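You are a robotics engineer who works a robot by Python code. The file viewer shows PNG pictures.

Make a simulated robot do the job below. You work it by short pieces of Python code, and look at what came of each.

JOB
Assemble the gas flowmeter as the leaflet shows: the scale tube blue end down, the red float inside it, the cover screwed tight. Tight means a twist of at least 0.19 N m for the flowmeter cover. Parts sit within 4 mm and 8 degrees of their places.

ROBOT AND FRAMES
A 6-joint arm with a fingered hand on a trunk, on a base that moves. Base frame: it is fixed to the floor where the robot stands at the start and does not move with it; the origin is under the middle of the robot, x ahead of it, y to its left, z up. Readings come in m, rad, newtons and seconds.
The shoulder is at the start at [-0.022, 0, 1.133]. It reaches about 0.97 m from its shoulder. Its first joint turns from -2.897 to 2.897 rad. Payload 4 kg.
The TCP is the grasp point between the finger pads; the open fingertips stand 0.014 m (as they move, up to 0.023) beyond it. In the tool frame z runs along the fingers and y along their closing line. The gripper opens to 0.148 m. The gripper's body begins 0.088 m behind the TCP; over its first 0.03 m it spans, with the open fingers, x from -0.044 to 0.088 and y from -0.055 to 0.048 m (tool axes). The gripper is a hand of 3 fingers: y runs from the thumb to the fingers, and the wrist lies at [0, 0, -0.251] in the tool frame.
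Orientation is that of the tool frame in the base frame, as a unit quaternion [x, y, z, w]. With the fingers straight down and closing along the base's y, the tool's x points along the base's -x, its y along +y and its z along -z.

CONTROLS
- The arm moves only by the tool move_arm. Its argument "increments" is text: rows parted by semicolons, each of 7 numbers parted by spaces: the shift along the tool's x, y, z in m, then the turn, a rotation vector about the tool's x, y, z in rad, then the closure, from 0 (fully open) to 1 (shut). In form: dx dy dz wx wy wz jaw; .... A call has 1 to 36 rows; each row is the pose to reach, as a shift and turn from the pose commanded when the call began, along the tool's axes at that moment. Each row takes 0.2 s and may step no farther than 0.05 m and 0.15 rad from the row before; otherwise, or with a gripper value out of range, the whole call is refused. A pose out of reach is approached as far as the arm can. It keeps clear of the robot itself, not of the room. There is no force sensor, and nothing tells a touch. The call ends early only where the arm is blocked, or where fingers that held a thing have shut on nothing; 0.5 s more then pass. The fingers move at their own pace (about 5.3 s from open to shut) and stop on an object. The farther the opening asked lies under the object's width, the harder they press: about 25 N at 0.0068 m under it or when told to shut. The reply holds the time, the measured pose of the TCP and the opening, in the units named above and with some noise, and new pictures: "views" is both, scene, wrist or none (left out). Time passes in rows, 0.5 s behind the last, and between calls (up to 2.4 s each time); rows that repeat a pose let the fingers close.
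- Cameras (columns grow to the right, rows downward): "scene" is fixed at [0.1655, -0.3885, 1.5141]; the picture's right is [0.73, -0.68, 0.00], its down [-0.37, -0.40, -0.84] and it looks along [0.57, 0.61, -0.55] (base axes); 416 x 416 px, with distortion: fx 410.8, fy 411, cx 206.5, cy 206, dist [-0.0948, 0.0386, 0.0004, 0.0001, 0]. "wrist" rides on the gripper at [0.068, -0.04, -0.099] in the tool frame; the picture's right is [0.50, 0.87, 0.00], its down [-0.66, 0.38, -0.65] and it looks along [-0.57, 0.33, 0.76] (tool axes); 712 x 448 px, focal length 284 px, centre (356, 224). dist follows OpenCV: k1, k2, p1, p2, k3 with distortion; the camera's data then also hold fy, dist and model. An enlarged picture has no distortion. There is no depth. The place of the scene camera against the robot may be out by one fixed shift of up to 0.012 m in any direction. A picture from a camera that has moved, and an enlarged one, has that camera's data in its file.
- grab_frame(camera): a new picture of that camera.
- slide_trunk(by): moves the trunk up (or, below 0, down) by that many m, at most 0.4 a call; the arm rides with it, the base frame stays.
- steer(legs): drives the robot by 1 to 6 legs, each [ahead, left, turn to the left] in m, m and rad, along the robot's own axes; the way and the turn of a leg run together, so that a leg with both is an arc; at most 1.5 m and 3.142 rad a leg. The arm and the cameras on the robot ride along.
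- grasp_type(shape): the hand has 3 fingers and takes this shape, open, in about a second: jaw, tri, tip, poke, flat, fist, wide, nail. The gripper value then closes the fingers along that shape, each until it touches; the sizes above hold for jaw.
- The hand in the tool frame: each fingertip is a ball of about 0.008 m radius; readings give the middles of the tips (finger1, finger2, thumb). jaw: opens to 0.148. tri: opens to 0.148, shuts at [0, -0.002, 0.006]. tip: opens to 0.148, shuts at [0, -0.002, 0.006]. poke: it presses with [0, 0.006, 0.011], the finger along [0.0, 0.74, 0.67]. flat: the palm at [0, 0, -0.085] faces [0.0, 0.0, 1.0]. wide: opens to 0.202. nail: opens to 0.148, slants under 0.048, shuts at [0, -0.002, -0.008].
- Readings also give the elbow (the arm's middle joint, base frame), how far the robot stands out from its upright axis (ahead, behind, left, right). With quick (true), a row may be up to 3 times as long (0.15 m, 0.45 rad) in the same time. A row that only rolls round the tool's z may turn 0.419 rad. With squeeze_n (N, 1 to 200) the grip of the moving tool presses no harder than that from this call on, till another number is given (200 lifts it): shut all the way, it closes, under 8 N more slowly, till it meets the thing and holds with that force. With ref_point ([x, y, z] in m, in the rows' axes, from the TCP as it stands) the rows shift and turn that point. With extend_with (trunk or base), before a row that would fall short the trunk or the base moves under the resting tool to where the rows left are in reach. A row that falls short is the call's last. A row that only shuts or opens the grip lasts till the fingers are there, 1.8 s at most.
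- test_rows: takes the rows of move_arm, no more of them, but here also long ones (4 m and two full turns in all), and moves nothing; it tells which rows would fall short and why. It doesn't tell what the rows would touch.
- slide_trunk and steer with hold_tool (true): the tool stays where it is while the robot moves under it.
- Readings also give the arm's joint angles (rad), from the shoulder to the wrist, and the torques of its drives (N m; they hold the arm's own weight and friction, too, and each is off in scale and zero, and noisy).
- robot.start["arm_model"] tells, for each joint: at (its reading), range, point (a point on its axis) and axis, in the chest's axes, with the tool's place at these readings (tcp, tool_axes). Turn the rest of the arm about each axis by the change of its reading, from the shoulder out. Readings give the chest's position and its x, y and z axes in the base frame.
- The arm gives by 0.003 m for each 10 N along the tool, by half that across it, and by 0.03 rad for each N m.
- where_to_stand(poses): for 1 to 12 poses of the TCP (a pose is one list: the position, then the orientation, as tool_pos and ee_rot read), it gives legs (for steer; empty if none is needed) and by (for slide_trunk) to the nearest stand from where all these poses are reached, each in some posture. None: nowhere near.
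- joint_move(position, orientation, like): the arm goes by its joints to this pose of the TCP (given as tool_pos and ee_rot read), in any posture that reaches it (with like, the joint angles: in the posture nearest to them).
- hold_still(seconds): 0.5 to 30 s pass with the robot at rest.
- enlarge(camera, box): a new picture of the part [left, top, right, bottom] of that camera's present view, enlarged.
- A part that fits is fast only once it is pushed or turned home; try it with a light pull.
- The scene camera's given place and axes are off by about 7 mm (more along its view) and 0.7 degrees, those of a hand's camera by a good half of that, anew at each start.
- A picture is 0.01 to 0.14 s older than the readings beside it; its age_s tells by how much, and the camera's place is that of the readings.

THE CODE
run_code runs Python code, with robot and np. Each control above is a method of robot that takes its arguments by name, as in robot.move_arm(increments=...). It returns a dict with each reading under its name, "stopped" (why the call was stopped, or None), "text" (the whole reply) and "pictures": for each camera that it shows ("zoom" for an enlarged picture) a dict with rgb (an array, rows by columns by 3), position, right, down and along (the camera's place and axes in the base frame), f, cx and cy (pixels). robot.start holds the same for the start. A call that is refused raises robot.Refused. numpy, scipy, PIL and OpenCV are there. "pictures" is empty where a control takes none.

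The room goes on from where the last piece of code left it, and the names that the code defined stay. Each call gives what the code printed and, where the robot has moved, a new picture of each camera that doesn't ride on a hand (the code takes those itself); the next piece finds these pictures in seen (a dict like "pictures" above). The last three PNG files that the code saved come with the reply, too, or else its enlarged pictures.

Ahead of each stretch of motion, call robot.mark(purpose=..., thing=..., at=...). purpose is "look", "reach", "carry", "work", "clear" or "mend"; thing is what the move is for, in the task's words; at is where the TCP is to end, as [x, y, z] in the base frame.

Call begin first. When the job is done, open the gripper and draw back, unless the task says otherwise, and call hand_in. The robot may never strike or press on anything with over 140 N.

Request:
begin()

```text
The code runs in /workdir/runs/start0.
clock: 0.0
tool_pos: [0.3577, 0.183, 1.1254]
ee_rot: [0.0, 1.0, 0.0, 0.0]
grip_width: 0.1477
shape: jaw
fingertips: [[0.0707, 0.0409, 0.006], [-0.0701, 0.0411, 0.0063], [0.0003, -0.0822, 0.0054]]
joint angles: [-0.487, 0.044, 0.0, 1.88, -0.065, 1.108, -1.058]
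joint torques: [-0.94, -11.53, 0.28, -6.75, -0.07, -0.3, 0.08]
elbow: [0.0718, 0.0247, 1.4983]
trunk travel left (down, up): [-0.282, 0.035]
robot x, y, heading: [-0.0011, 0.001, -0.001]
stands out: [0.44, 0.273, 0.35, 0.26]
chest position: [-0.0526, -0.0001, 1.1362]
chest axes: [[0.9922, 0.0, -0.1244], [0.0, 1.0, 0.0], [0.1244, 0.0, 0.9922]]
at 0 s; pictures: scene
```

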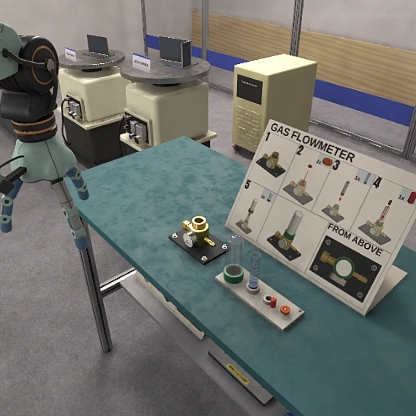

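```python
from PIL import Image
import json
print({k:v for k,v in robot.start.items() if k not in('pictures','text')})
def sv(p,name):
    Image.fromarray(np.asarray(p['rgb']).astype(np.uint8)).save(name)
def zoom(cam,box,name):
    r=robot.enlarge(camera=cam,box=box)
    p=r['pictures']['zoom']; sv(p,name); return p
z1=zoom('scene',[220,110,416,306],'z1.png')
z2=zoom('scene',[205,225,310,330],'z2.png')
z3=zoom('scene',[160,200,235,275],'z3.png')
print({k:v for k,v in z1.items() if k!='rgb'}, z1['rgb'].shape)
```

```text
{'stopped': None, 'clock': 0.0, 'tool_pos': [0.3577, 0.183, 1.1254], 'ee_rot': [0.0, 1.0, 0.0, 0.0], 'grip_width': 0.1477, 'shape': 'jaw', 'fingertips': [[0.0707, 0.0409, 0.006], [-0.0701, 0.0411, 0.0063], [0.0003, -0.0822, 0.0054]], 'joint angles': [-0.487, 0.044, 0.0, 1.88, -0.065, 1.108, -1.058], 'joint torques': [-0.94, -11.53, 0.28, -6.75, -0.07, -0.3, 0.08], 'elbow': [0.0718, 0.0247, 1.4983], 'trunk travel left (down, up)': [-0.282, 0.035], 'robot x, y, heading': [-0.0011, 0.001, -0.001], 'stands out': [0.44, 0.273, 0.35, 0.26], 'chest position': [-0.0526, -0.0001, 1.1362], 'chest axes': [[0.9922, 0.0, -0.1244], [0.0, 1.0, 0.0], [0.1244, 0.0, 0.9922]], 'arm_model': {'at': [-0.48642, 0.04433, 0.0, 1.87989, -0.06528, 1.10759, -1.05837], 'range': [[-2.86234, 2.86234], [-1.46608, 2.05949], [0.0, 0.0], [0.03491, 2.56563], [-2.86234, 2.86234], [-2.00713, 2.00713], [-3.00197, 3.00197]], 'point': [[0.03, 0.0, -0.1675], [0.03, 0.0, 0.0], [0.0344, 0.0023, 0.1122], [0.0782, 0.0255, 0.3723], [0.1816, 0.0802, 0.3697], [0.3765, 0.1832, 0.2884], [0.3852, 0.1832, 0.2189]], 'axis': [[0.0, 0.0, -1.0], [-0.4675, 0.884, 0.0], [0.0, 0.0, 0.0], [-0.4675, 0.884, 0.0], [0.8293, 0.4386, -0.3462], [-0.4865, 0.8716, -0.0612], [0.1246, -0.0001, -0.9922]], 'slides': [False, False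, False, False, False, False, False], 'tcp': [0.4077, 0.1832, 0.0397], 'tool_axes': [[-0.9922, 0.0001, -0.1246], [0.0001, 1.0, -0.0001], [0.1246, -0.0001, -0.9922]]}}
{'position': array([ 0.1655, -0.3885,  1.5141]), 'right': array([ 0.7327, -0.6805,  0.    ]), 'down': array([-0.3727, -0.4013, -0.8367]), 'along': array([ 0.5694,  0.613 , -0.5477]), 'f': 846.8, 'cx': -27.9, 'cy': 203.9, 'age_s': 0.079} (416, 416, 3)
at 0 s; pictures: z1.png, z2.png, z3.png
```

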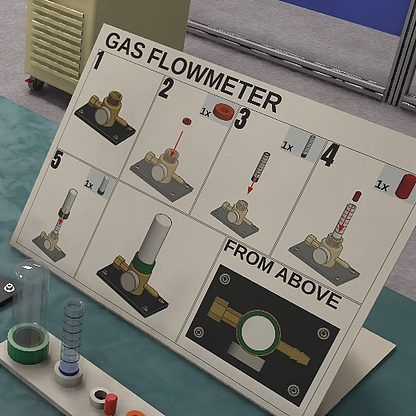

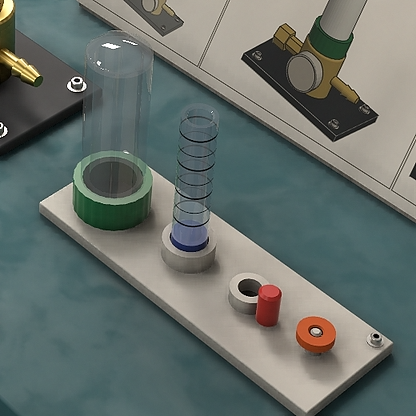

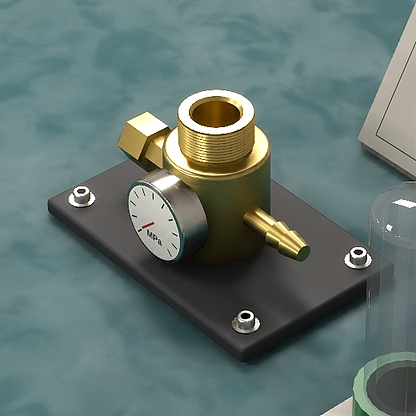

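```python
def zoom2(cam,box,name,s=2):
    r=robot.enlarge(camera=cam,box=box)
    p=r['pictures']['zoom']
    im=Image.fromarray(np.asarray(p['rgb']).astype(np.uint8))
    im=im.resize((im.width*s,im.height*s),Image.LANCZOS)
    if name: im.save(name)
    return p
a=zoom2('scene',[275,145,345,215],'z1.png')
a=zoom2('scene',[310,155,380,225],'z2.png')
a=zoom2('scene',[346,175,416,245],'z3.png')
```

```text
at 0 s; pictures: z1.png, z2.png, z3.png
```

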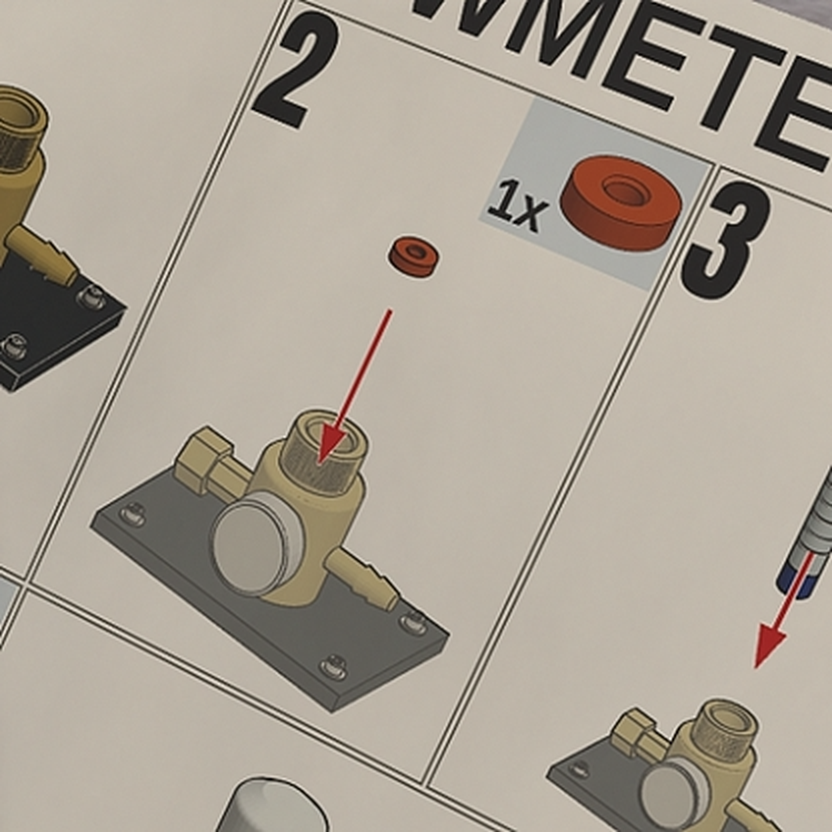

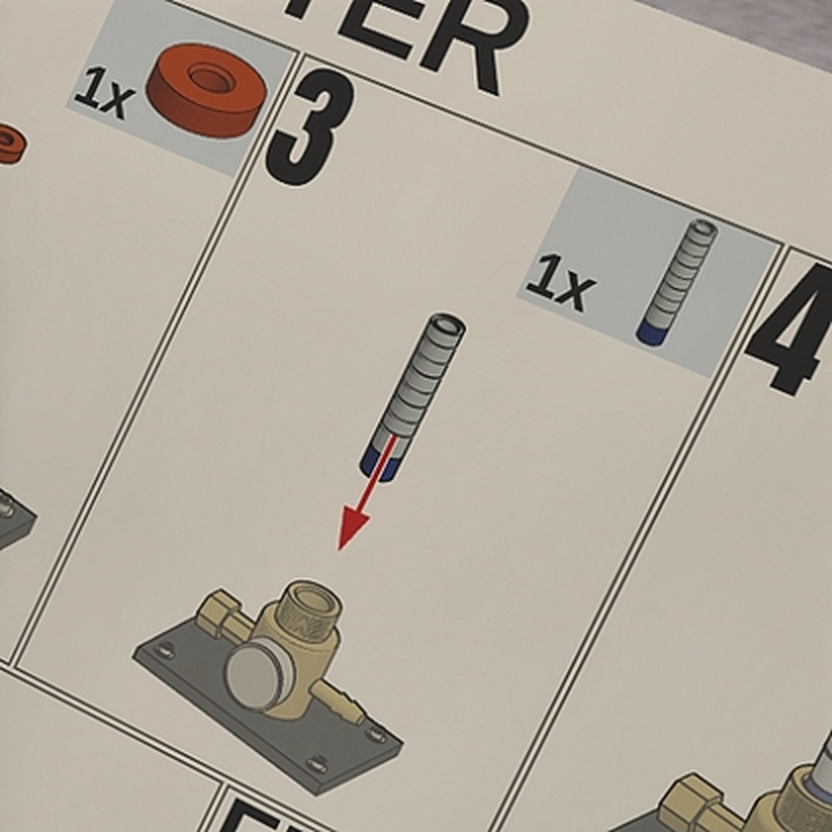

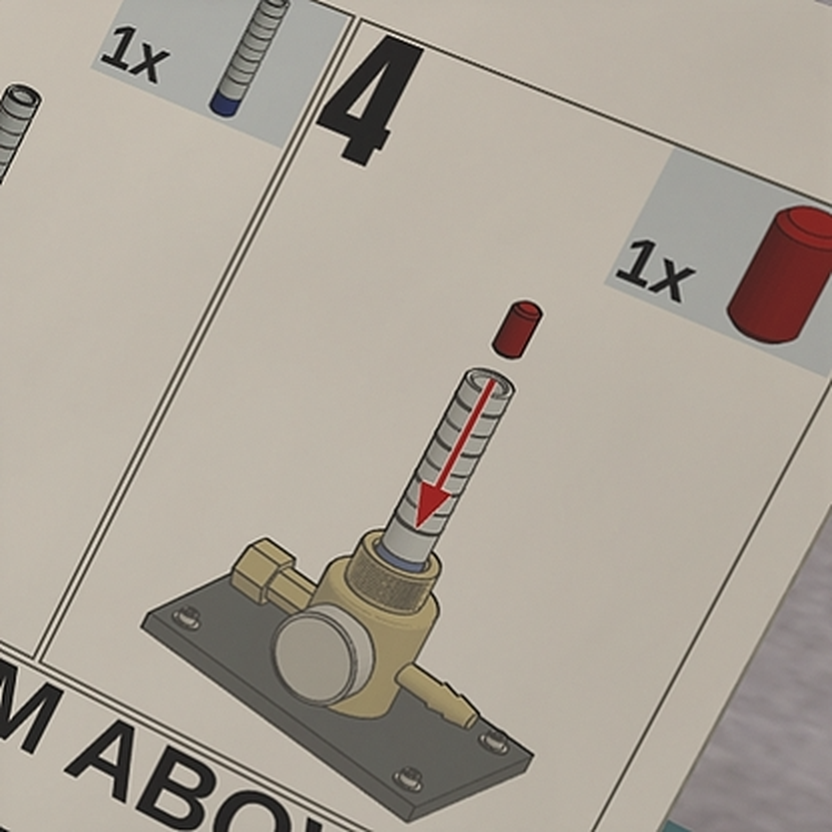

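```python
a=zoom2('scene',[225,180,305,260],'z1.png')
a=zoom2('scene',[255,285,305,335],'z2.png')
a=zoom2('scene',[215,230,285,300],'z3.png')
```

```text
at 0 s; pictures: z1.png, z2.png, z3.png
```

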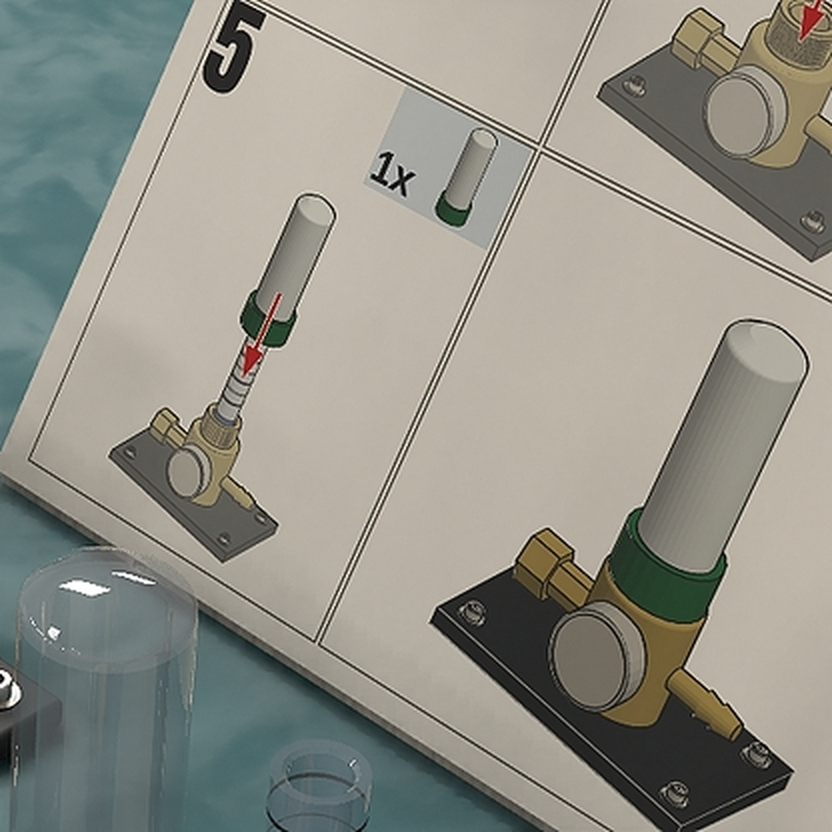

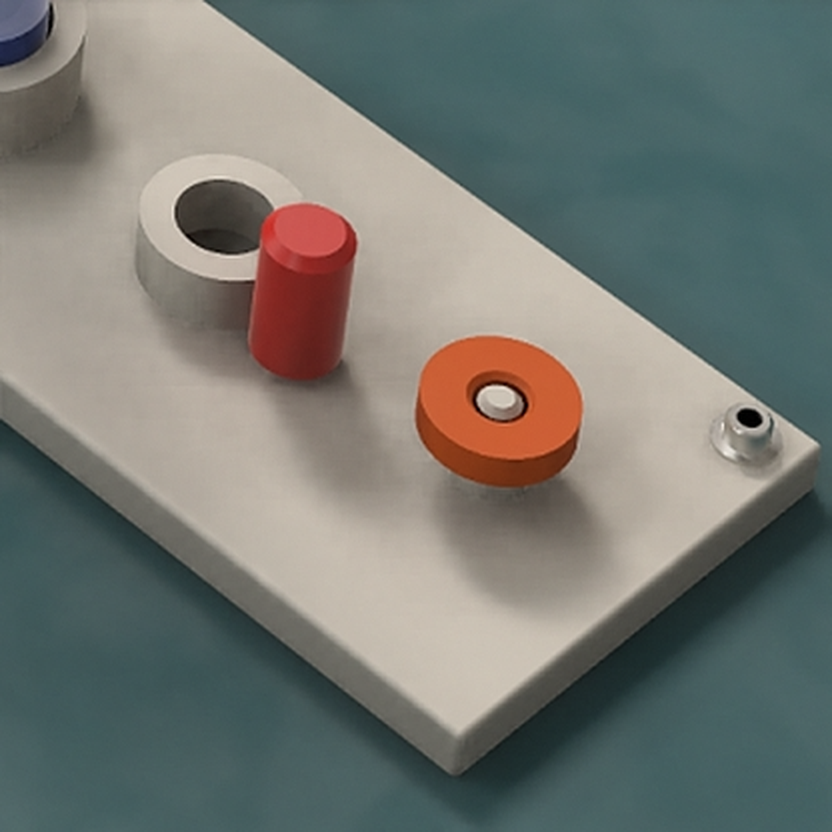

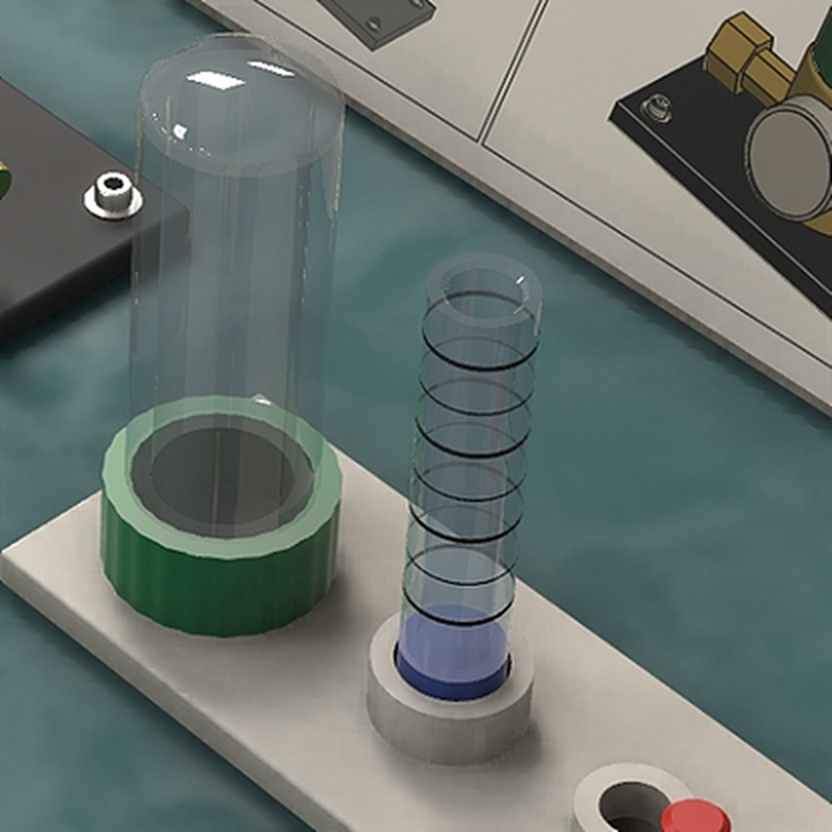

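```python
r=robot.grab_frame(camera='wrist')
w0=r['pictures']['wrist']; sv(w0,'w0.png')
print({k:v for k,v in w0.items() if k!='rgb'})
print(r['text'])
s0=robot.grab_frame(camera='scene')['pictures']['scene']
print({k:v for k,v in s0.items() if k!='rgb'})
Image.fromarray(s0['rgb']).resize((1040,1040),Image.LANCZOS).save('s0.png')
```

```text
{'position': array([0.2894, 0.1438, 1.2246]), 'right': array([-4.991e-01,  8.666e-01,  7.000e-04]), 'down': array([0.6559, 0.3772, 0.6538]), 'along': array([ 0.5663,  0.3268, -0.7567]), 'f': 284.3, 'cx': 356.0, 'cy': 224.0, 'age_s': 0.083}
taken
{'position': array([ 0.1655, -0.3885,  1.5141]), 'right': array([ 0.7327, -0.6805,  0.    ]), 'down': array([-0.3727, -0.4013, -0.8367]), 'along': array([ 0.5694,  0.613 , -0.5477]), 'f': 410.8, 'cx': 206.5, 'cy': 206.0, 'fy': 411.0, 'dist': array([-0.0948,  0.0386,  0.0004,  0.0001,  0.    ]), 'model': 'radial', 'age_s': 0.079}
at 0 s; pictures: w0.png, s0.png
```

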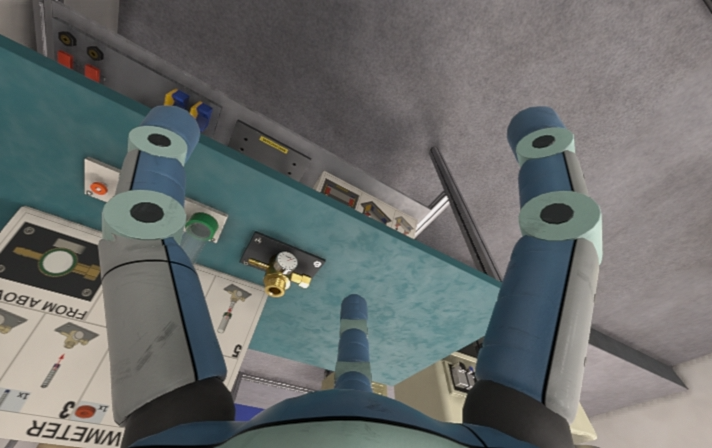

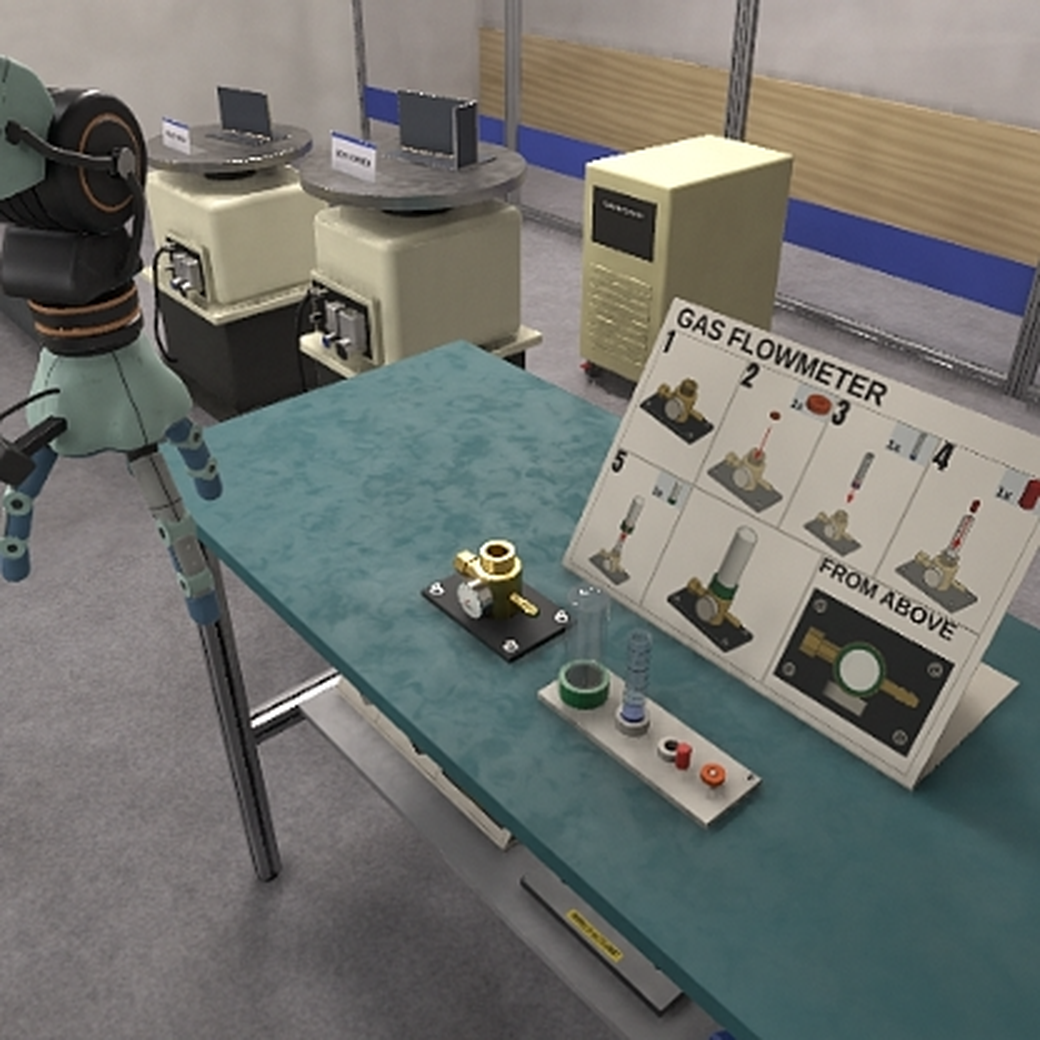

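```python
wa=zoom2('wrist',[230,225,340,305],'z1.png',1)
wb=zoom2('wrist',[70,145,160,215],'z2.png',1)
sa=zoom2('scene',[162,200,232,270],'z3.png',2)
for p in (wa,wb,sa): print({k:v for k,v in p.items() if k!='rgb'}, p['rgb'].shape)
```

```text
{'position': array([0.2894, 0.1438, 1.2246]), 'right': array([-4.991e-01,  8.666e-01,  7.000e-04]), 'down': array([0.6559, 0.3772, 0.6538]), 'along': array([ 0.5663,  0.3268, -0.7567]), 'f': 1592.1, 'cx': 753.6, 'cy': -5.6, 'age_s': 0.083} (448, 712, 3)
{'position': array([0.2894, 0.1438, 1.2246]), 'right': array([-4.991e-01,  8.666e-01,  7.000e-04]), 'down': array([0.6559, 0.3772, 0.6538]), 'along': array([ 0.5663,  0.3268, -0.7567]), 'f': 1819.5, 'cx': 1898.4, 'cy': 505.6, 'age_s': 0.083} (448, 712, 3)
{'position': array([ 0.1655, -0.3885,  1.5141]), 'right': array([ 0.7327, -0.6805,  0.    ]), 'down': array([-0.3727, -0.4013, -0.8367]), 'along': array([ 0.5694,  0.613 , -0.5477]), 'f': 2432.6, 'cx': 264.3, 'cy': 35.7, 'age_s': 0.079} (416, 416, 3)
at 0 s; pictures: z1.png, z2.png, z3.png
```

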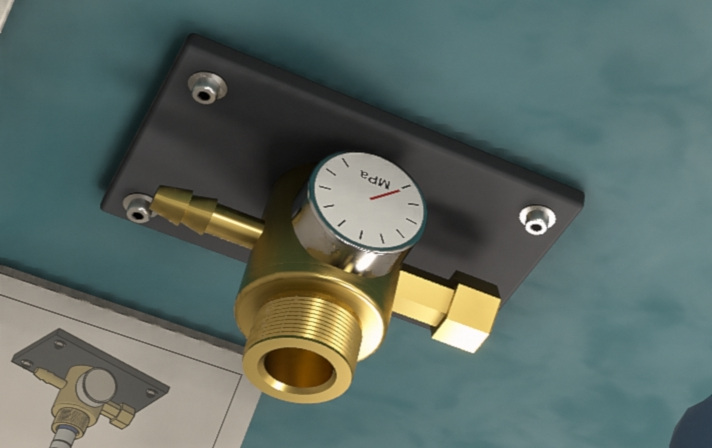

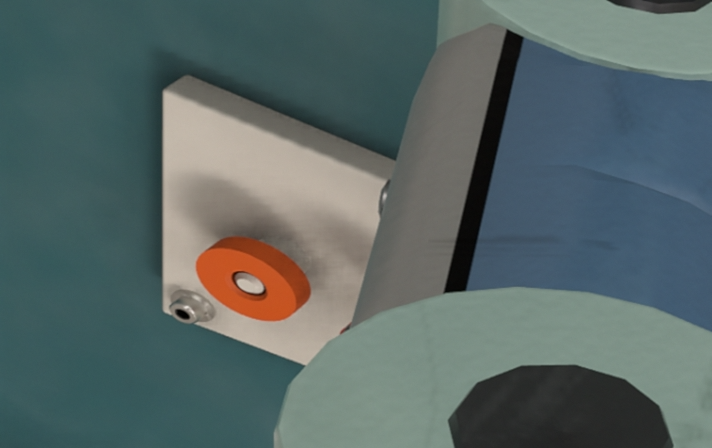

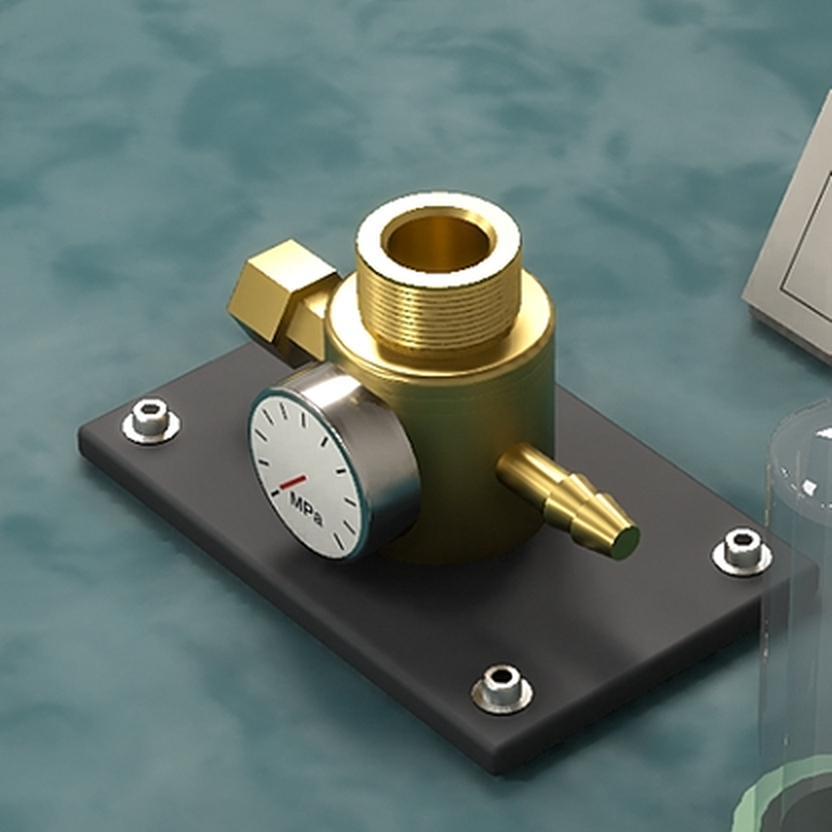

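```python
from scipy.spatial.transform import Rotation as Rot
from scipy.optimize import least_squares
import cv2
np.set_printoptions(precision=4,suppress=True,linewidth=150)
def ray(p,u,v,s=1):
    u=u/s; v=v/s
    d=np.array(p['along'])+np.array(p['right'])*(u-p['cx'])/p['f']+np.array(p['down'])*(v-p['cy'])/p['f']
    return np.array(p['position'],float),d/np.linalg.norm(d)
def proj(p,X,s=1):
    d=np.asarray(X)-np.array(p['position'])
    z=d@np.array(p['along'])
    return np.stack([p['cx']+p['f']*(d@np.array(p['right']))/z,p['cy']+p['f']*(d@np.array(p['down']))/z],-1)*s
def tri(*rays):
    A=np.zeros((3,3));b=np.zeros(3)
    for o,d in rays:
        M=np.eye(3)-np.outer(d,d);A+=M;b+=M@o
    X=np.linalg.solve(A,b)
    return X,[round(float(np.linalg.norm(np.cross(X-o,d))),4) for o,d in rays]
def onz(r,z):
    o,d=r; return o+d*(z-o[2])/d[2]
sb=zoom2('scene',[255,285,305,335],None)
sc=zoom2('scene',[215,230,285,300],None)
print('mouth',tri(ray(wa,298,370),ray(sa,439,240,2)))
print('screw near right',tri(ray(wa,204,95),ray(sa,502,676,2)))
print('screw near left',tri(ray(wa,537,226),ray(sa,150,409,2)))
print('screw far right',tri(ray(wa,137,214),ray(sa,743,539,2)))
print('seal',tri(ray(wb,248,285),ray(sb,499,397,2)))
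print('tray screw',tri(ray(wb,183,314),ray(sb,749,417,2)))
print('tray corner',tri(ray(wb,164,93),ray(sb,458,738,2)))
```

```text
mouth (array([0.7107, 0.226 , 0.9327]), [0.0018, 0.0018])
screw near right (array([0.676 , 0.1695, 0.8714]), [0.0011, 0.0011])
screw near left (array([0.678 , 0.2844, 0.874 ]), [0.0014, 0.0014])
screw far right (array([0.7426, 0.1672, 0.8711]), [0.0017, 0.0017])
seal (array([ 0.6849, -0.0683,  0.8734]), [0.0008, 0.0008])
tray screw (array([ 0.7131, -0.0876,  0.8641]), [0.001, 0.001])
tray corner (array([ 0.6494, -0.0919,  0.8596]), [0.0, 0.0])
at 0 s; pictures: 016_zoom.png, 017_zoom.png
```

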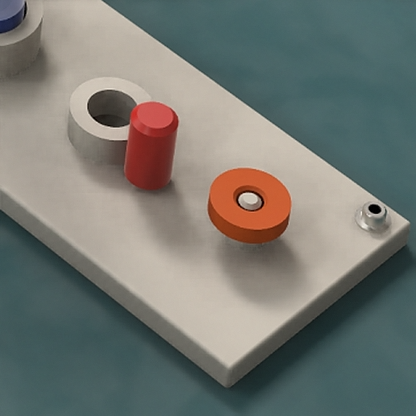

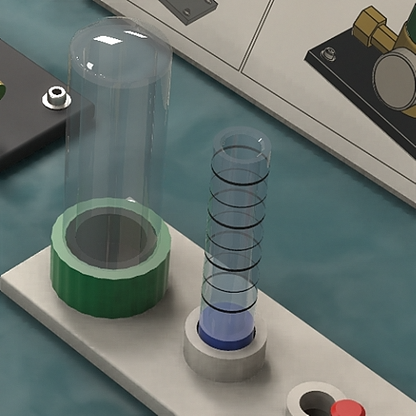

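```python
def wid(p,X,px,s=1):
    z=(np.array(X)-p['position'])@p['along']; return px/s*z/p['f']
def height_over(p,XY,u,v,s=1):
    o,d=ray(p,u,v,s)
    t=((np.array(XY[:2])-o[:2])@d[:2])/(d[:2]@d[:2])
    return o+t*d
zt=0.859
print('seal dia',np.linalg.norm(onz(ray(sb,417,390,2),.8734)-onz(ray(sb,583,405,2),.8734)))
e=onz(ray(sb,497,459,2),.8734); print('seal front edge',e,'bottom',height_over(sb,e,495,486,2))
fl=onz(ray(sb,297,342,2),zt); print('float base',fl,'top',height_over(sb,fl,309,231,2),'dia',wid(sb,fl,98,2))
hb=onz(ray(sb,217,268,2),zt); print('float holder',hb,height_over(sb,hb,223,217,2),wid(sb,hb,170,2),wid(sb,hb,100,2))
tb=onz(ray(sc,448,704,2),zt); print('tube holder',tb,height_over(sc,tb,452,660,2),'tube top',height_over(sc,tb,485,290,2),'dia',wid(sc,tb,108,2))
tt=height_over(sc,tb,485,290,2); print('tube top dia',wid(sc,tt,117,2),wid(sc,tt,80,2))
cb=onz(ray(sc,219,555,2),zt); print('cover',cb,height_over(sc,cb,222,476,2),'top',height_over(sc,cb,243,105,2),height_over(sc,cb,243,75,2),'dia',wid(sc,cb,234,2))
ct=height_over(sc,cb,243,105,2); print('cover top dia',wid(sc,ct,205,2))
M=np.array([0.7107,0.226,0.9327])
print('neck',wid(sa,M,167,2),'chamfer',wid(sa,M,116,2),'bore',wid(sa,M,101,2),'body',wid(sa,M,230,2),height_over(sa,M,440,315,2),height_over(sa,M,440,500,2))
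# leaflet
def sray(u,v):
    K=np.array([[410.8,0,206.5],[0,411,206],[0,0,1]])
    n=cv2.undistortPoints(np.array([[[u,v]]],float),K,np.array(s0['dist']))[0,0]
    d=s0['along']+s0['right']*n[0]+s0['down']*n[1]
    return s0['position'],d/np.linalg.norm(d)
for n,(u,v) in dict(bl=(563,568),br=(914,786),back=(1018,685),tabl1=(160,450),tabl2=(760,1036),tabl3=(464,341)).items():
    print(n,onz(sray(u/2.5,v/2.5),0.851))
o,d=sray(675/2.5,298/2.5)
for y in (0.18,0.2,0.22,0.24): print(o+d*(y-o[1])/d[1])
```

```text
seal dia 0.020796290591667623
seal front edge [ 0.6776 -0.0741  0.8734] bottom [ 0.6778 -0.0743  0.8686]
float base [ 0.6859 -0.0368  0.859 ] top [ 0.6858 -0.0366  0.8793] dia 0.012824783178286106
float holder [ 0.6883 -0.0212  0.859 ] [ 0.6883 -0.0212  0.8685] 0.02252566119304989 0.013250388937088171
tube holder [0.6911 0.0255 0.859 ] [0.6911 0.0255 0.8704] tube top [0.6912 0.0253 0.9602] dia 0.020364354746054893
tube top dia 0.020719815019481353 0.014167394885115453
cover [0.6887 0.0831 0.859 ] [0.6886 0.0832 0.8796] top [0.6889 0.0828 0.97  ] [0.6888 0.083  0.9769] dia 0.04576483556990615
cover top dia 0.03751377956168879
neck 0.03451619927649429 chamfer 0.02397532404834334 bore 0.020875066628298942 body 0.04753728044068076 [0.7109 0.2258 0.9157] [0.7105 0.2261 0.8668]
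bl [0.8204 0.2414 0.851 ]
br [ 0.8165 -0.1856  0.851 ]
back [ 1.0051 -0.1916  0.851 ]
tabl1 [0.6166 0.7892 0.851 ]
tabl2 [ 0.539 -0.228  0.851]
tabl3 [1.1389 0.782  0.851 ]
[0.8973 0.18   1.1592]
[0.9231 0.2    1.1468]
[0.9488 0.22   1.1343]
[0.9746 0.24   1.1218]
at 0 s; pictures: none, as the robot has not moved
```

```python
for (u,v) in [(0,47),(230,160),(400,240),(495,286)]:
    print('edge w',onz(ray(w0,u,v),0.851))
for (u,v) in [(230,556),(500,797),(760,1033)]:
    print('edge s',onz(sray(u/2.5,v/2.5),0.851))
print('leg foot',onz(sray(268/2.5,876/2.5),0.0),onz(ray(w0,436,152),0))
q=[0,1,0,0]
poses=[[0.685,-0.068,0.875]+q,[0.711,0.226,0.945]+q,[0.691,0.025,0.94]+q,[0.711,0.226,1.14]+q,[0.689,0.083,1.1]+q]
print(robot.where_to_stand(poses=poses)['text'])
am=robot.start['arm_model']
def fk(qj,chest_p,chest_axes):
    R=np.eye(3);t=np.zeros(3)
    for i in range(7):
        ax=np.array(am['axis'][i]);
        if not ax.any(): continue
        ax=ax/np.linalg.norm(ax);pt=np.array(am['point'][i])
        Ri=Rot.from_rotvec(ax*(qj[i]-am['at'][i])).as_matrix()
        t=t+R@(pt-Ri@pt);R=R@Ri
    p=R@np.array(am['tcp'])+t;Rt=R@np.array(am['tool_axes']).T
    C=np.array(chest_axes).T
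    return np.array(chest_p)+C@p,C@Rt
def ik(p,R,chest_p,chest_axes,q0):
    def f(x):
        pp,RR=fk(x,chest_p,chest_axes)
        return np.r_[pp-p,0.3*Rot.from_matrix(RR@R.T).as_rotvec(),x[2]]
    s=least_squares(f,q0);return s.x,np.abs(s.fun).max()
R0=Rot.from_quat([0,1,0,0]).as_matrix()
def Ryaw(deg): return Rot.from_euler('z',deg,degrees=True).as_matrix()@R0
cp=np.array(robot.start['chest position']);ca=robot.start['chest axes']
for sh in ([0.12,0,0],[0.15,0.05,0],[0.18,0.08,0]):
    print(sh)
    for P in poses: print('  ',P[:3],*ik(np.array(P[:3]),R0,cp+sh,ca,np.array(am['at'])))
print(ik(np.array(poses[1][:3]),Ryaw(30),cp+sh,ca,np.array(am['at'])))
```

```text
edge w [ 0.5406 -0.1748  0.851 ]
edge w [0.5538 0.0851 0.851 ]
edge w [0.5624 0.3941 0.851 ]
edge w [0.5726 0.6507 0.851 ]
edge s [0.5632 0.5103 0.851 ]
edge s [0.5526 0.0482 0.851 ]
edge s [ 0.5407 -0.2267  0.851 ]
leg foot [0.6239 0.7508 0.    ] [0.6344 0.7748 0.    ]
legs: [[0.225, 0.15, 0.0]]
by: 0.0
[0.12, 0, 0]
   [0.685, -0.068, 0.875] [ 0.1158  0.7708  0.      1.4395  0.0199  0.8074 -1.6995] 2.2169343019325018e-09
   [0.711, 0.226, 0.945] [-0.3597  0.8417 -0.      1.077  -0.049   1.1065 -1.1918] 8.916645199974482e-12
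   [0.691, 0.025, 0.94] [-0.0431  0.6734  0.      1.4132 -0.0067  0.9303 -1.5241] 4.490741112306296e-12
   [0.711, 0.226, 1.14] [-0.3734  0.7471 -0.      0.6903 -0.0454  1.5878 -1.2008] 6.421925213828672e-10
   [0.689, 0.083, 1.1] [-0.1473  0.5199 -0.      1.2064 -0.019   1.2919 -1.4195] 2.609024107869118e-14
[0.15, 0.05, 0]
   [0.685, -0.068, 0.875] [ 0.2096  0.7262 -0.      1.5396  0.0378  0.7541 -1.8064] 9.018176699859656e-09
   [0.711, 0.226, 0.945] [-0.2989  0.7108  0.      1.3332 -0.0442  0.9787 -1.2495] 2.3425705819590803e-14
   [0.691, 0.025, 0.94] [ 0.0451  0.603   0.      1.5522  0.0074  0.8617 -1.6204] 3.596340386440907e-12
   [0.711, 0.226, 1.14] [-0.3113  0.5513  0.      1.0433 -0.0385  1.4282 -1.2563] 2.3314683517128287e-15
   [0.689, 0.083, 1.1] [-0.0623  0.4162  0.      1.3814 -0.0083  1.2193 -1.5062] 4.107825191113079e-15
[0.18, 0.08, 0]
   [0.685, -0.068, 0.875] [ 0.2748  0.6838 -0.      1.6354  0.0522  0.7028 -1.8835] 2.20997412519477e-15
   [0.711, 0.226, 0.945] [-0.2634  0.6187  0.      1.5122 -0.0417  0.8905 -1.2832] 1.8573341642458274e-08
   [0.691, 0.025, 0.94] [ 0.1047  0.543   0.      1.6707  0.018   0.8038 -1.6873] 3.53658042360733e-12
   [0.711, 0.226, 1.14] [-0.2752  0.4282  0.      1.2515 -0.0347  1.3419 -1.2898] 1.0064195032910561e-09
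   [0.689, 0.083, 1.1] [-0.0062  0.3321 -0.      1.5186 -0.0009  1.1661 -1.5644] 1.2711562913381158e-08
(array([-0.2634,  0.6187, -0.    ,  1.5122, -0.0417,  0.8906, -1.8068]), np.float64(1.8598085627097305e-08))
at 0 s; pictures: scene
```

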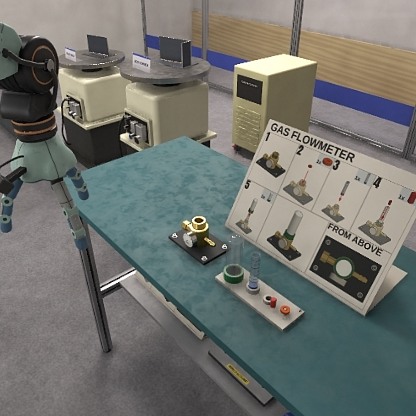

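```python
robot.mark(purpose='reach',thing='orange seal',at=[0.548,0.233,1.125])
r=robot.steer(legs=[[0.19,0.05,0]])
print(r['text'])
print({k:v for k,v in r['pictures']['scene'].items() if k!='rgb'})
last=r
w1=robot.grab_frame(camera='wrist')['pictures']['wrist']; sv(w1,'w1.png')
for i in range(3):
    g=robot.grab_frame(camera='wrist'); print([k for k in g], {k:v for k,v in g['pictures']['wrist'].items() if k!='rgb'})
```

```text
clock: 1.4
tool_pos: [0.5492, 0.2343, 1.1244]
ee_rot: [0.0, 1.0, -0.001, -0.002]
grip_width: 0.1477
shape: jaw
fingertips: [[0.0707, 0.0409, 0.006], [-0.0701, 0.0411, 0.0063], [0.0003, -0.0822, 0.0054]]
joint angles: [-0.487, 0.045, 0.0, 1.88, -0.065, 1.108, -1.059]
joint torques: [-1.2, -12.17, 0.23, -6.73, -0.05, -0.1, 0.14]
elbow: [0.2602, 0.0764, 1.4949]
trunk travel left (down, up): [-0.282, 0.035]
robot x, y, heading: [0.1901, 0.0509, -0.001]
stands out: [0.443, 0.271, 0.351, 0.26]
chest position: [0.1396, 0.0517, 1.1365]
chest axes: [[0.9919, -0.002, -0.1269], [0.0019, 1.0, -0.0009], [0.1269, 0.0006, 0.9919]]
{'position': array([ 0.1655, -0.3885,  1.5141]), 'right': array([ 0.7327, -0.6805,  0.    ]), 'down': array([-0.3727, -0.4013, -0.8367]), 'along': array([ 0.5694,  0.613 , -0.5477]), 'f': 410.8, 'cx': 206.5, 'cy': 206.0, 'fy': 411.0, 'dist': array([-0.0948,  0.0386,  0.0004,  0.0001,  0.    ]), 'model': 'radial', 'age_s': 0.093}
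['stopped', 'text', 'taken', 'pictures'] {'position': array([0.4815, 0.1962, 1.223 ]), 'right': array([-0.4975,  0.8674,  0.0011]), 'down': array([0.6587, 0.377 , 0.6511]), 'along': array([ 0.5644,  0.3247, -0.7589]), 'f': 284.3, 'cx': 356.0, 'cy': 224.0, 'age_s': 0.097}
['stopped', 'text', 'taken', 'pictures'] {'position': array([0.4815, 0.1962, 1.223 ]), 'right': array([-0.4975,  0.8674,  0.0011]), 'down': array([0.6587, 0.377 , 0.6511]), 'along': array([ 0.5644,  0.3247, -0.7589]), 'f': 284.3, 'cx': 356.0, 'cy': 224.0, 'age_s': 0.097}
['stopped', 'text', 'taken', 'pictures'] {'position': array([0.4815, 0.1962, 1.223 ]), 'right': array([-0.4975,  0.8674,  0.0011]), 'down': array([0.6587, 0.377 , 0.6511]), 'along': array([ 0.5644,  0.3247, -0.7589]), 'f': 284.3, 'cx': 356.0, 'cy': 224.0, 'age_s': 0.097}
at 1 s; pictures: scene, w1.png
```

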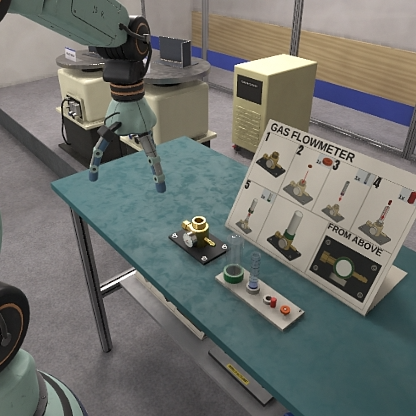

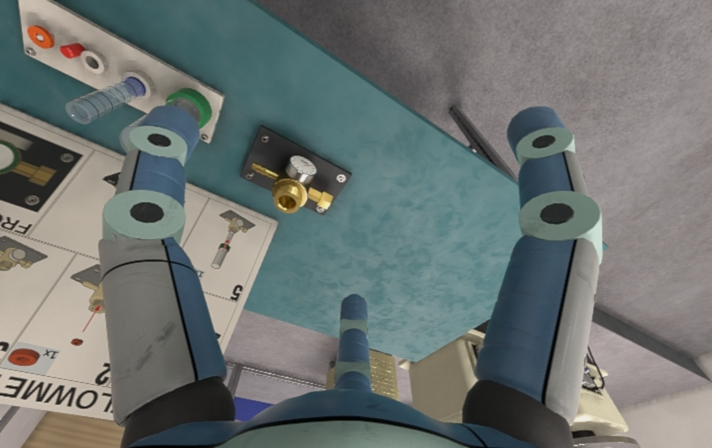

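```python
w1a=zoom2('wrist',[236,122,356,222],'z1.png',1)
w1b=zoom2('wrist',[10,5,128,80],'z2.png',1)
w1c=zoom2('wrist',[55,55,225,160],'z3.png',1)
w1m=zoom2('wrist',[231,160,349,235],None,1)
s1h=zoom2('scene',[80,120,180,220],None,1)
r1=last
```

```text
at 1 s; pictures: z1.png, z2.png, z3.png
```

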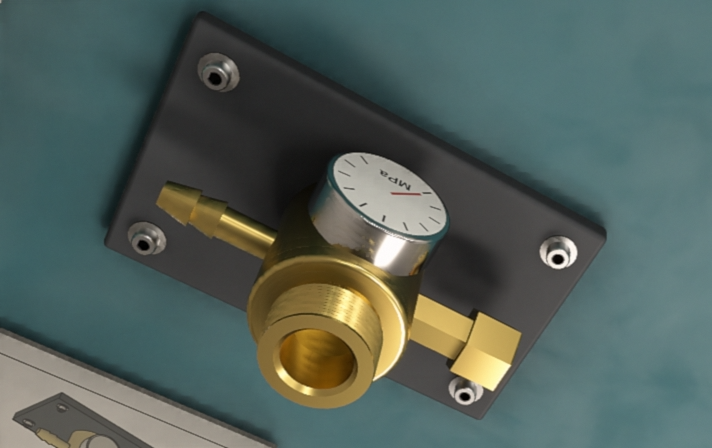

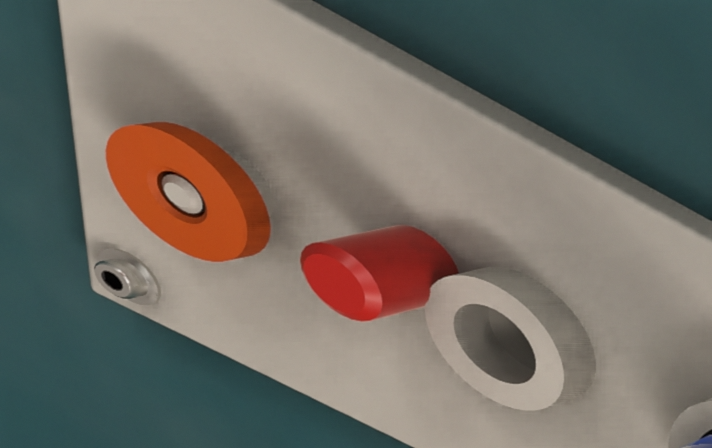

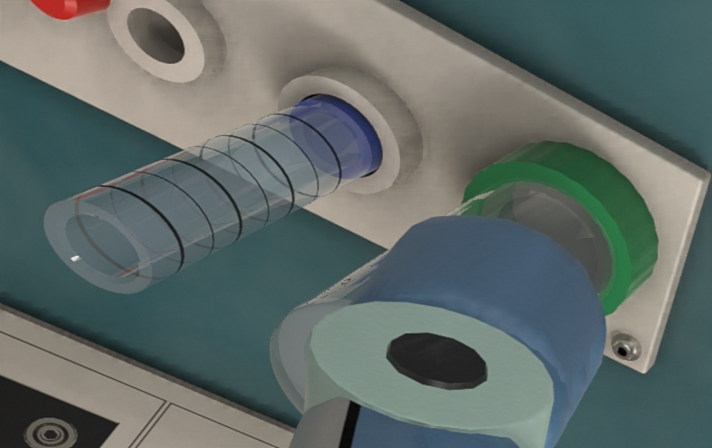

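```python
obs={
'mouth':[(wa,298,370,1),(sa,439,240,2),(w1a,315.5,361,1)],
'sNR':[(wa,204,95,1),(sa,502,676,2),(w1a,215,78,1)],
'sNL':[(wa,537,226,1),(sa,150,409,2),(w1a,557,258,1)],
'sFR':[(wa,137,214,1),(sa,743,539,2),(w1a,143,245,1)],
'seal':[(wb,248,285,1),(sb,499,397,2),(w1b,178,194,1)],
'tscrew':[(wb,183,314,1),(sb,749,417,2),(w1b,111,280,1)],
'float':[(sb,309,231,2),(w1b,333,285,1)],
'holder':[(sb,223,217,2),(w1b,494,343,1)],
'tubetop':[(sc,485,290,2),(w1c,98,246,1)],
'tubeholder':[(sc,452,660,2),(w1c,338,135,1)],
}
for k,v in obs.items():
    rs=[ray(*o) for o in v]
    print(k,*tri(*rs), ('wrist only',*tri(rs[0],rs[2])) if len(rs)==3 else '')
```

```text
mouth [0.7108 0.2265 0.9323] [0.0017, 0.0019, 0.0008] ('wrist only', array([0.713 , 0.2267, 0.9289]), [0.0007, 0.0007])
sNR [0.6773 0.1706 0.87  ] [0.0016, 0.0011, 0.0009] ('wrist only', array([0.6797, 0.1704, 0.8661]), [0.0009, 0.0009])
sNL [0.6793 0.2852 0.873 ] [0.0017, 0.0012, 0.0006] ('wrist only', array([0.6832, 0.2866, 0.8675]), [0.0004, 0.0004])
sFR [0.7436 0.1683 0.8699] [0.0019, 0.0017, 0.0011] ('wrist only', array([0.7471, 0.168 , 0.8652]), [0.001, 0.001])
seal [ 0.6853 -0.0679  0.8724] [0.001, 0.0012, 0.0013] ('wrist only', array([ 0.6856, -0.0686,  0.871 ]), [0.0009, 0.0009])
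tscrew [ 0.7133 -0.0872  0.8631] [0.001, 0.0014, 0.0014] ('wrist only', array([ 0.7135, -0.0879,  0.8618]), [0.0009, 0.0009])
float [ 0.6827 -0.0381  0.8818] [0.0008, 0.0008] 
holder [ 0.6866 -0.0218  0.8692] [0.0009, 0.0009] 
tubetop [0.6872 0.0232 0.9622] [0.0016, 0.0016] 
tubeholder [0.6876 0.0234 0.8733] [0.0009, 0.0009]
at 1 s; pictures: none, as the robot has not moved
```

```python
from scipy.interpolate import CubicSpline
# pictures of the open fingertips, for the camera's place on the hand
ft_open=[zoom2('wrist',b,None,1) for b in ([482,95,600,170],[295,280,413,355],[103,95,221,170])]
def Rof(r): return Rot.from_quat(r['ee_rot']).as_matrix()
cmd_p=np.array(last['tool_pos']); cmd_R=Rof(last); cmd_j=0.0
log=[]
def rows_of(poses):
    out=[]
    for p,R,j in poses:
        d=cmd_R.T@(p-cmd_p); w=Rot.from_matrix(cmd_R.T@R).as_rotvec()
        out.append(' '.join('%.5f'%x for x in (*d,*w,j)))
    return '; '.join(out)
def show(r):
    print('t',r['clock'],'stopped',r['stopped'],'pos',r['tool_pos'],'cmd',cmd_p,'rot err',Rot.from_matrix(Rof(r)@cmd_R.T).as_rotvec(),'grip',r['grip_width'])
    print('  tips',r['fingertips'],'\n  q',r['joint angles'],'tau',r['joint torques'])
def send(poses,**kw):
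    global cmd_p,cmd_R,cmd_j,last
    r=robot.move_arm(increments=rows_of(poses),**kw)
    cmd_p,cmd_R,cmd_j=poses[-1][0].copy(),poses[-1][1].copy(),poses[-1][2]
    last=r; log.append((cmd_p.copy(),cmd_R.copy(),r)); show(r)
    if r['stopped']: print(r['text'])
    return r
def bez(P,s):
    P=[np.array(p,float) for p in P]
    while len(P)>1: P=[(1-s)*a+s*b for a,b in zip(P[:-1],P[1:])]
    return P[0]
def path(ctrl,n,R1=None,j=None,p0=None,Rs=None):
    """smooth curve from the commanded pose through Bezier control points, eased in arc length"""
    p0=cmd_p if p0 is None else p0; Rs=cmd_R if Rs is None else Rs
    R1=Rs if R1 is None else R1; j=cmd_j if j is None else j
    ss=np.linspace(0,1,400); pts=np.array([bez([p0]+list(ctrl),s) for s in ss])
    L=np.r_[0,np.cumsum(np.linalg.norm(np.diff(pts,axis=0),axis=1))]
    w=Rot.from_matrix(Rs.T@R1).as_rotvec(); out=[]
    for i in range(1,n+1):
        e=(1-np.cos(np.pi*i/n))/2
        p=np.array([np.interp(e*L[-1],L,pts[:,k]) for k in range(3)]) if L[-1]>1e-9 else pts[0]
        out.append((p,Rs@Rot.from_rotvec(w*e).as_matrix(),j))
    return out
def jaw(w): return float(np.clip(1-w/0.148,0,1))
tgt=np.array([0.6853,-0.068,0.918])
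P=path([[0.66,-0.04,1.10],[0.6853,-0.068,1.02],tgt],20,R0,jaw(0.034))
print(robot.test_rows(increments=rows_of(P))['text'])
robot.mark(purpose='reach',thing='orange seal',at=tgt.tolist())
r2=send(P)
w2=robot.grab_frame(camera='wrist')['pictures']['wrist']; sv(w2,'w2.png')
```

```text
every row is in reach
fingertips at the last pose, as now bent (base frame): [[0.612, -0.028, 0.912], [0.754, -0.028, 0.913], [0.683, -0.151, 0.913]]
t 5.9 stopped None pos [0.6826, -0.0698, 0.9194] cmd [ 0.6853 -0.068   0.918 ] rot err [-0.    -0.002 -0.002] grip 0.0343
  tips [[0.0225, 0.0119, 0.0058], [-0.0209, 0.0126, 0.006], [-0.0002, -0.0256, 0.0054]] 
  q [0.23, 0.567, 0.0, 1.705, 0.042, 0.747, -1.831] tau [-0.12, -18.36, -0.13, -4.97, -0.12, -0.4, 0.1]
at 6 s; pictures: scene, w2.png
```

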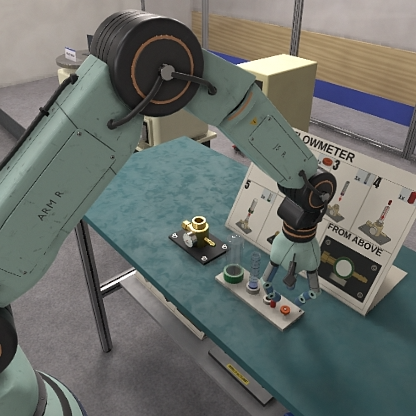

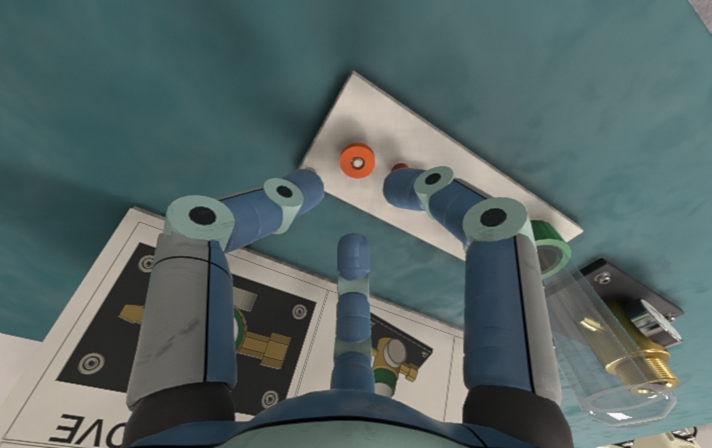

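```python
w2s=zoom2('wrist',[298,122,416,197],None,1)
w2f=zoom2('wrist',[260,140,460,266],'z1.png',1)
w2m=zoom2('wrist',[575,320,693,395],None,1)
w2p=zoom2('wrist',[570,250,688,325],None,1)
s2h=zoom2('scene',[245,245,330,330],'z2.png',2)
sv(w2s,'z3.png')
print({k:v for k,v in w2f.items() if k!='rgb'})
print(r2['text'])
```

```text
{'position': array([ 0.6146, -0.1091,  1.0171]), 'right': array([-0.4968,  0.8679,  0.001 ]), 'down': array([0.6569, 0.3754, 0.6539]), 'along': array([ 0.5671,  0.3255, -0.7566]), 'f': 1010.8, 'cx': 341.8, 'cy': 298.7, 'age_s': 0.086}
clock: 5.9
tool_pos: [0.6826, -0.0698, 0.9194]
ee_rot: [0.001, 1.0, 0.0, 0.001]
grip_width: 0.0343
shape: jaw
fingertips: [[0.0225, 0.0119, 0.0058], [-0.0209, 0.0126, 0.006], [-0.0002, -0.0256, 0.0054]]
joint angles: [0.23, 0.567, 0.0, 1.705, 0.042, 0.747, -1.831]
joint torques: [-0.12, -18.36, -0.13, -4.97, -0.12, -0.4, 0.1]
elbow: [0.4304, -0.0007, 1.3969]
joints allow a turn about the tool's z of: [4.712, -1.047]
trunk travel left (down, up): [-0.282, 0.035]
robot x, y, heading: [0.1902, 0.0506, -0.001]
stands out: [0.556, 0.273, 0.35, 0.26]
chest position: [0.137, 0.0509, 1.1376]
chest axes: [[0.9922, -0.0019, -0.1243], [0.0019, 1.0, 0.0], [0.1243, -0.0002, 0.9922]]
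at 6 s; pictures: z1.png, z2.png, z3.png
```

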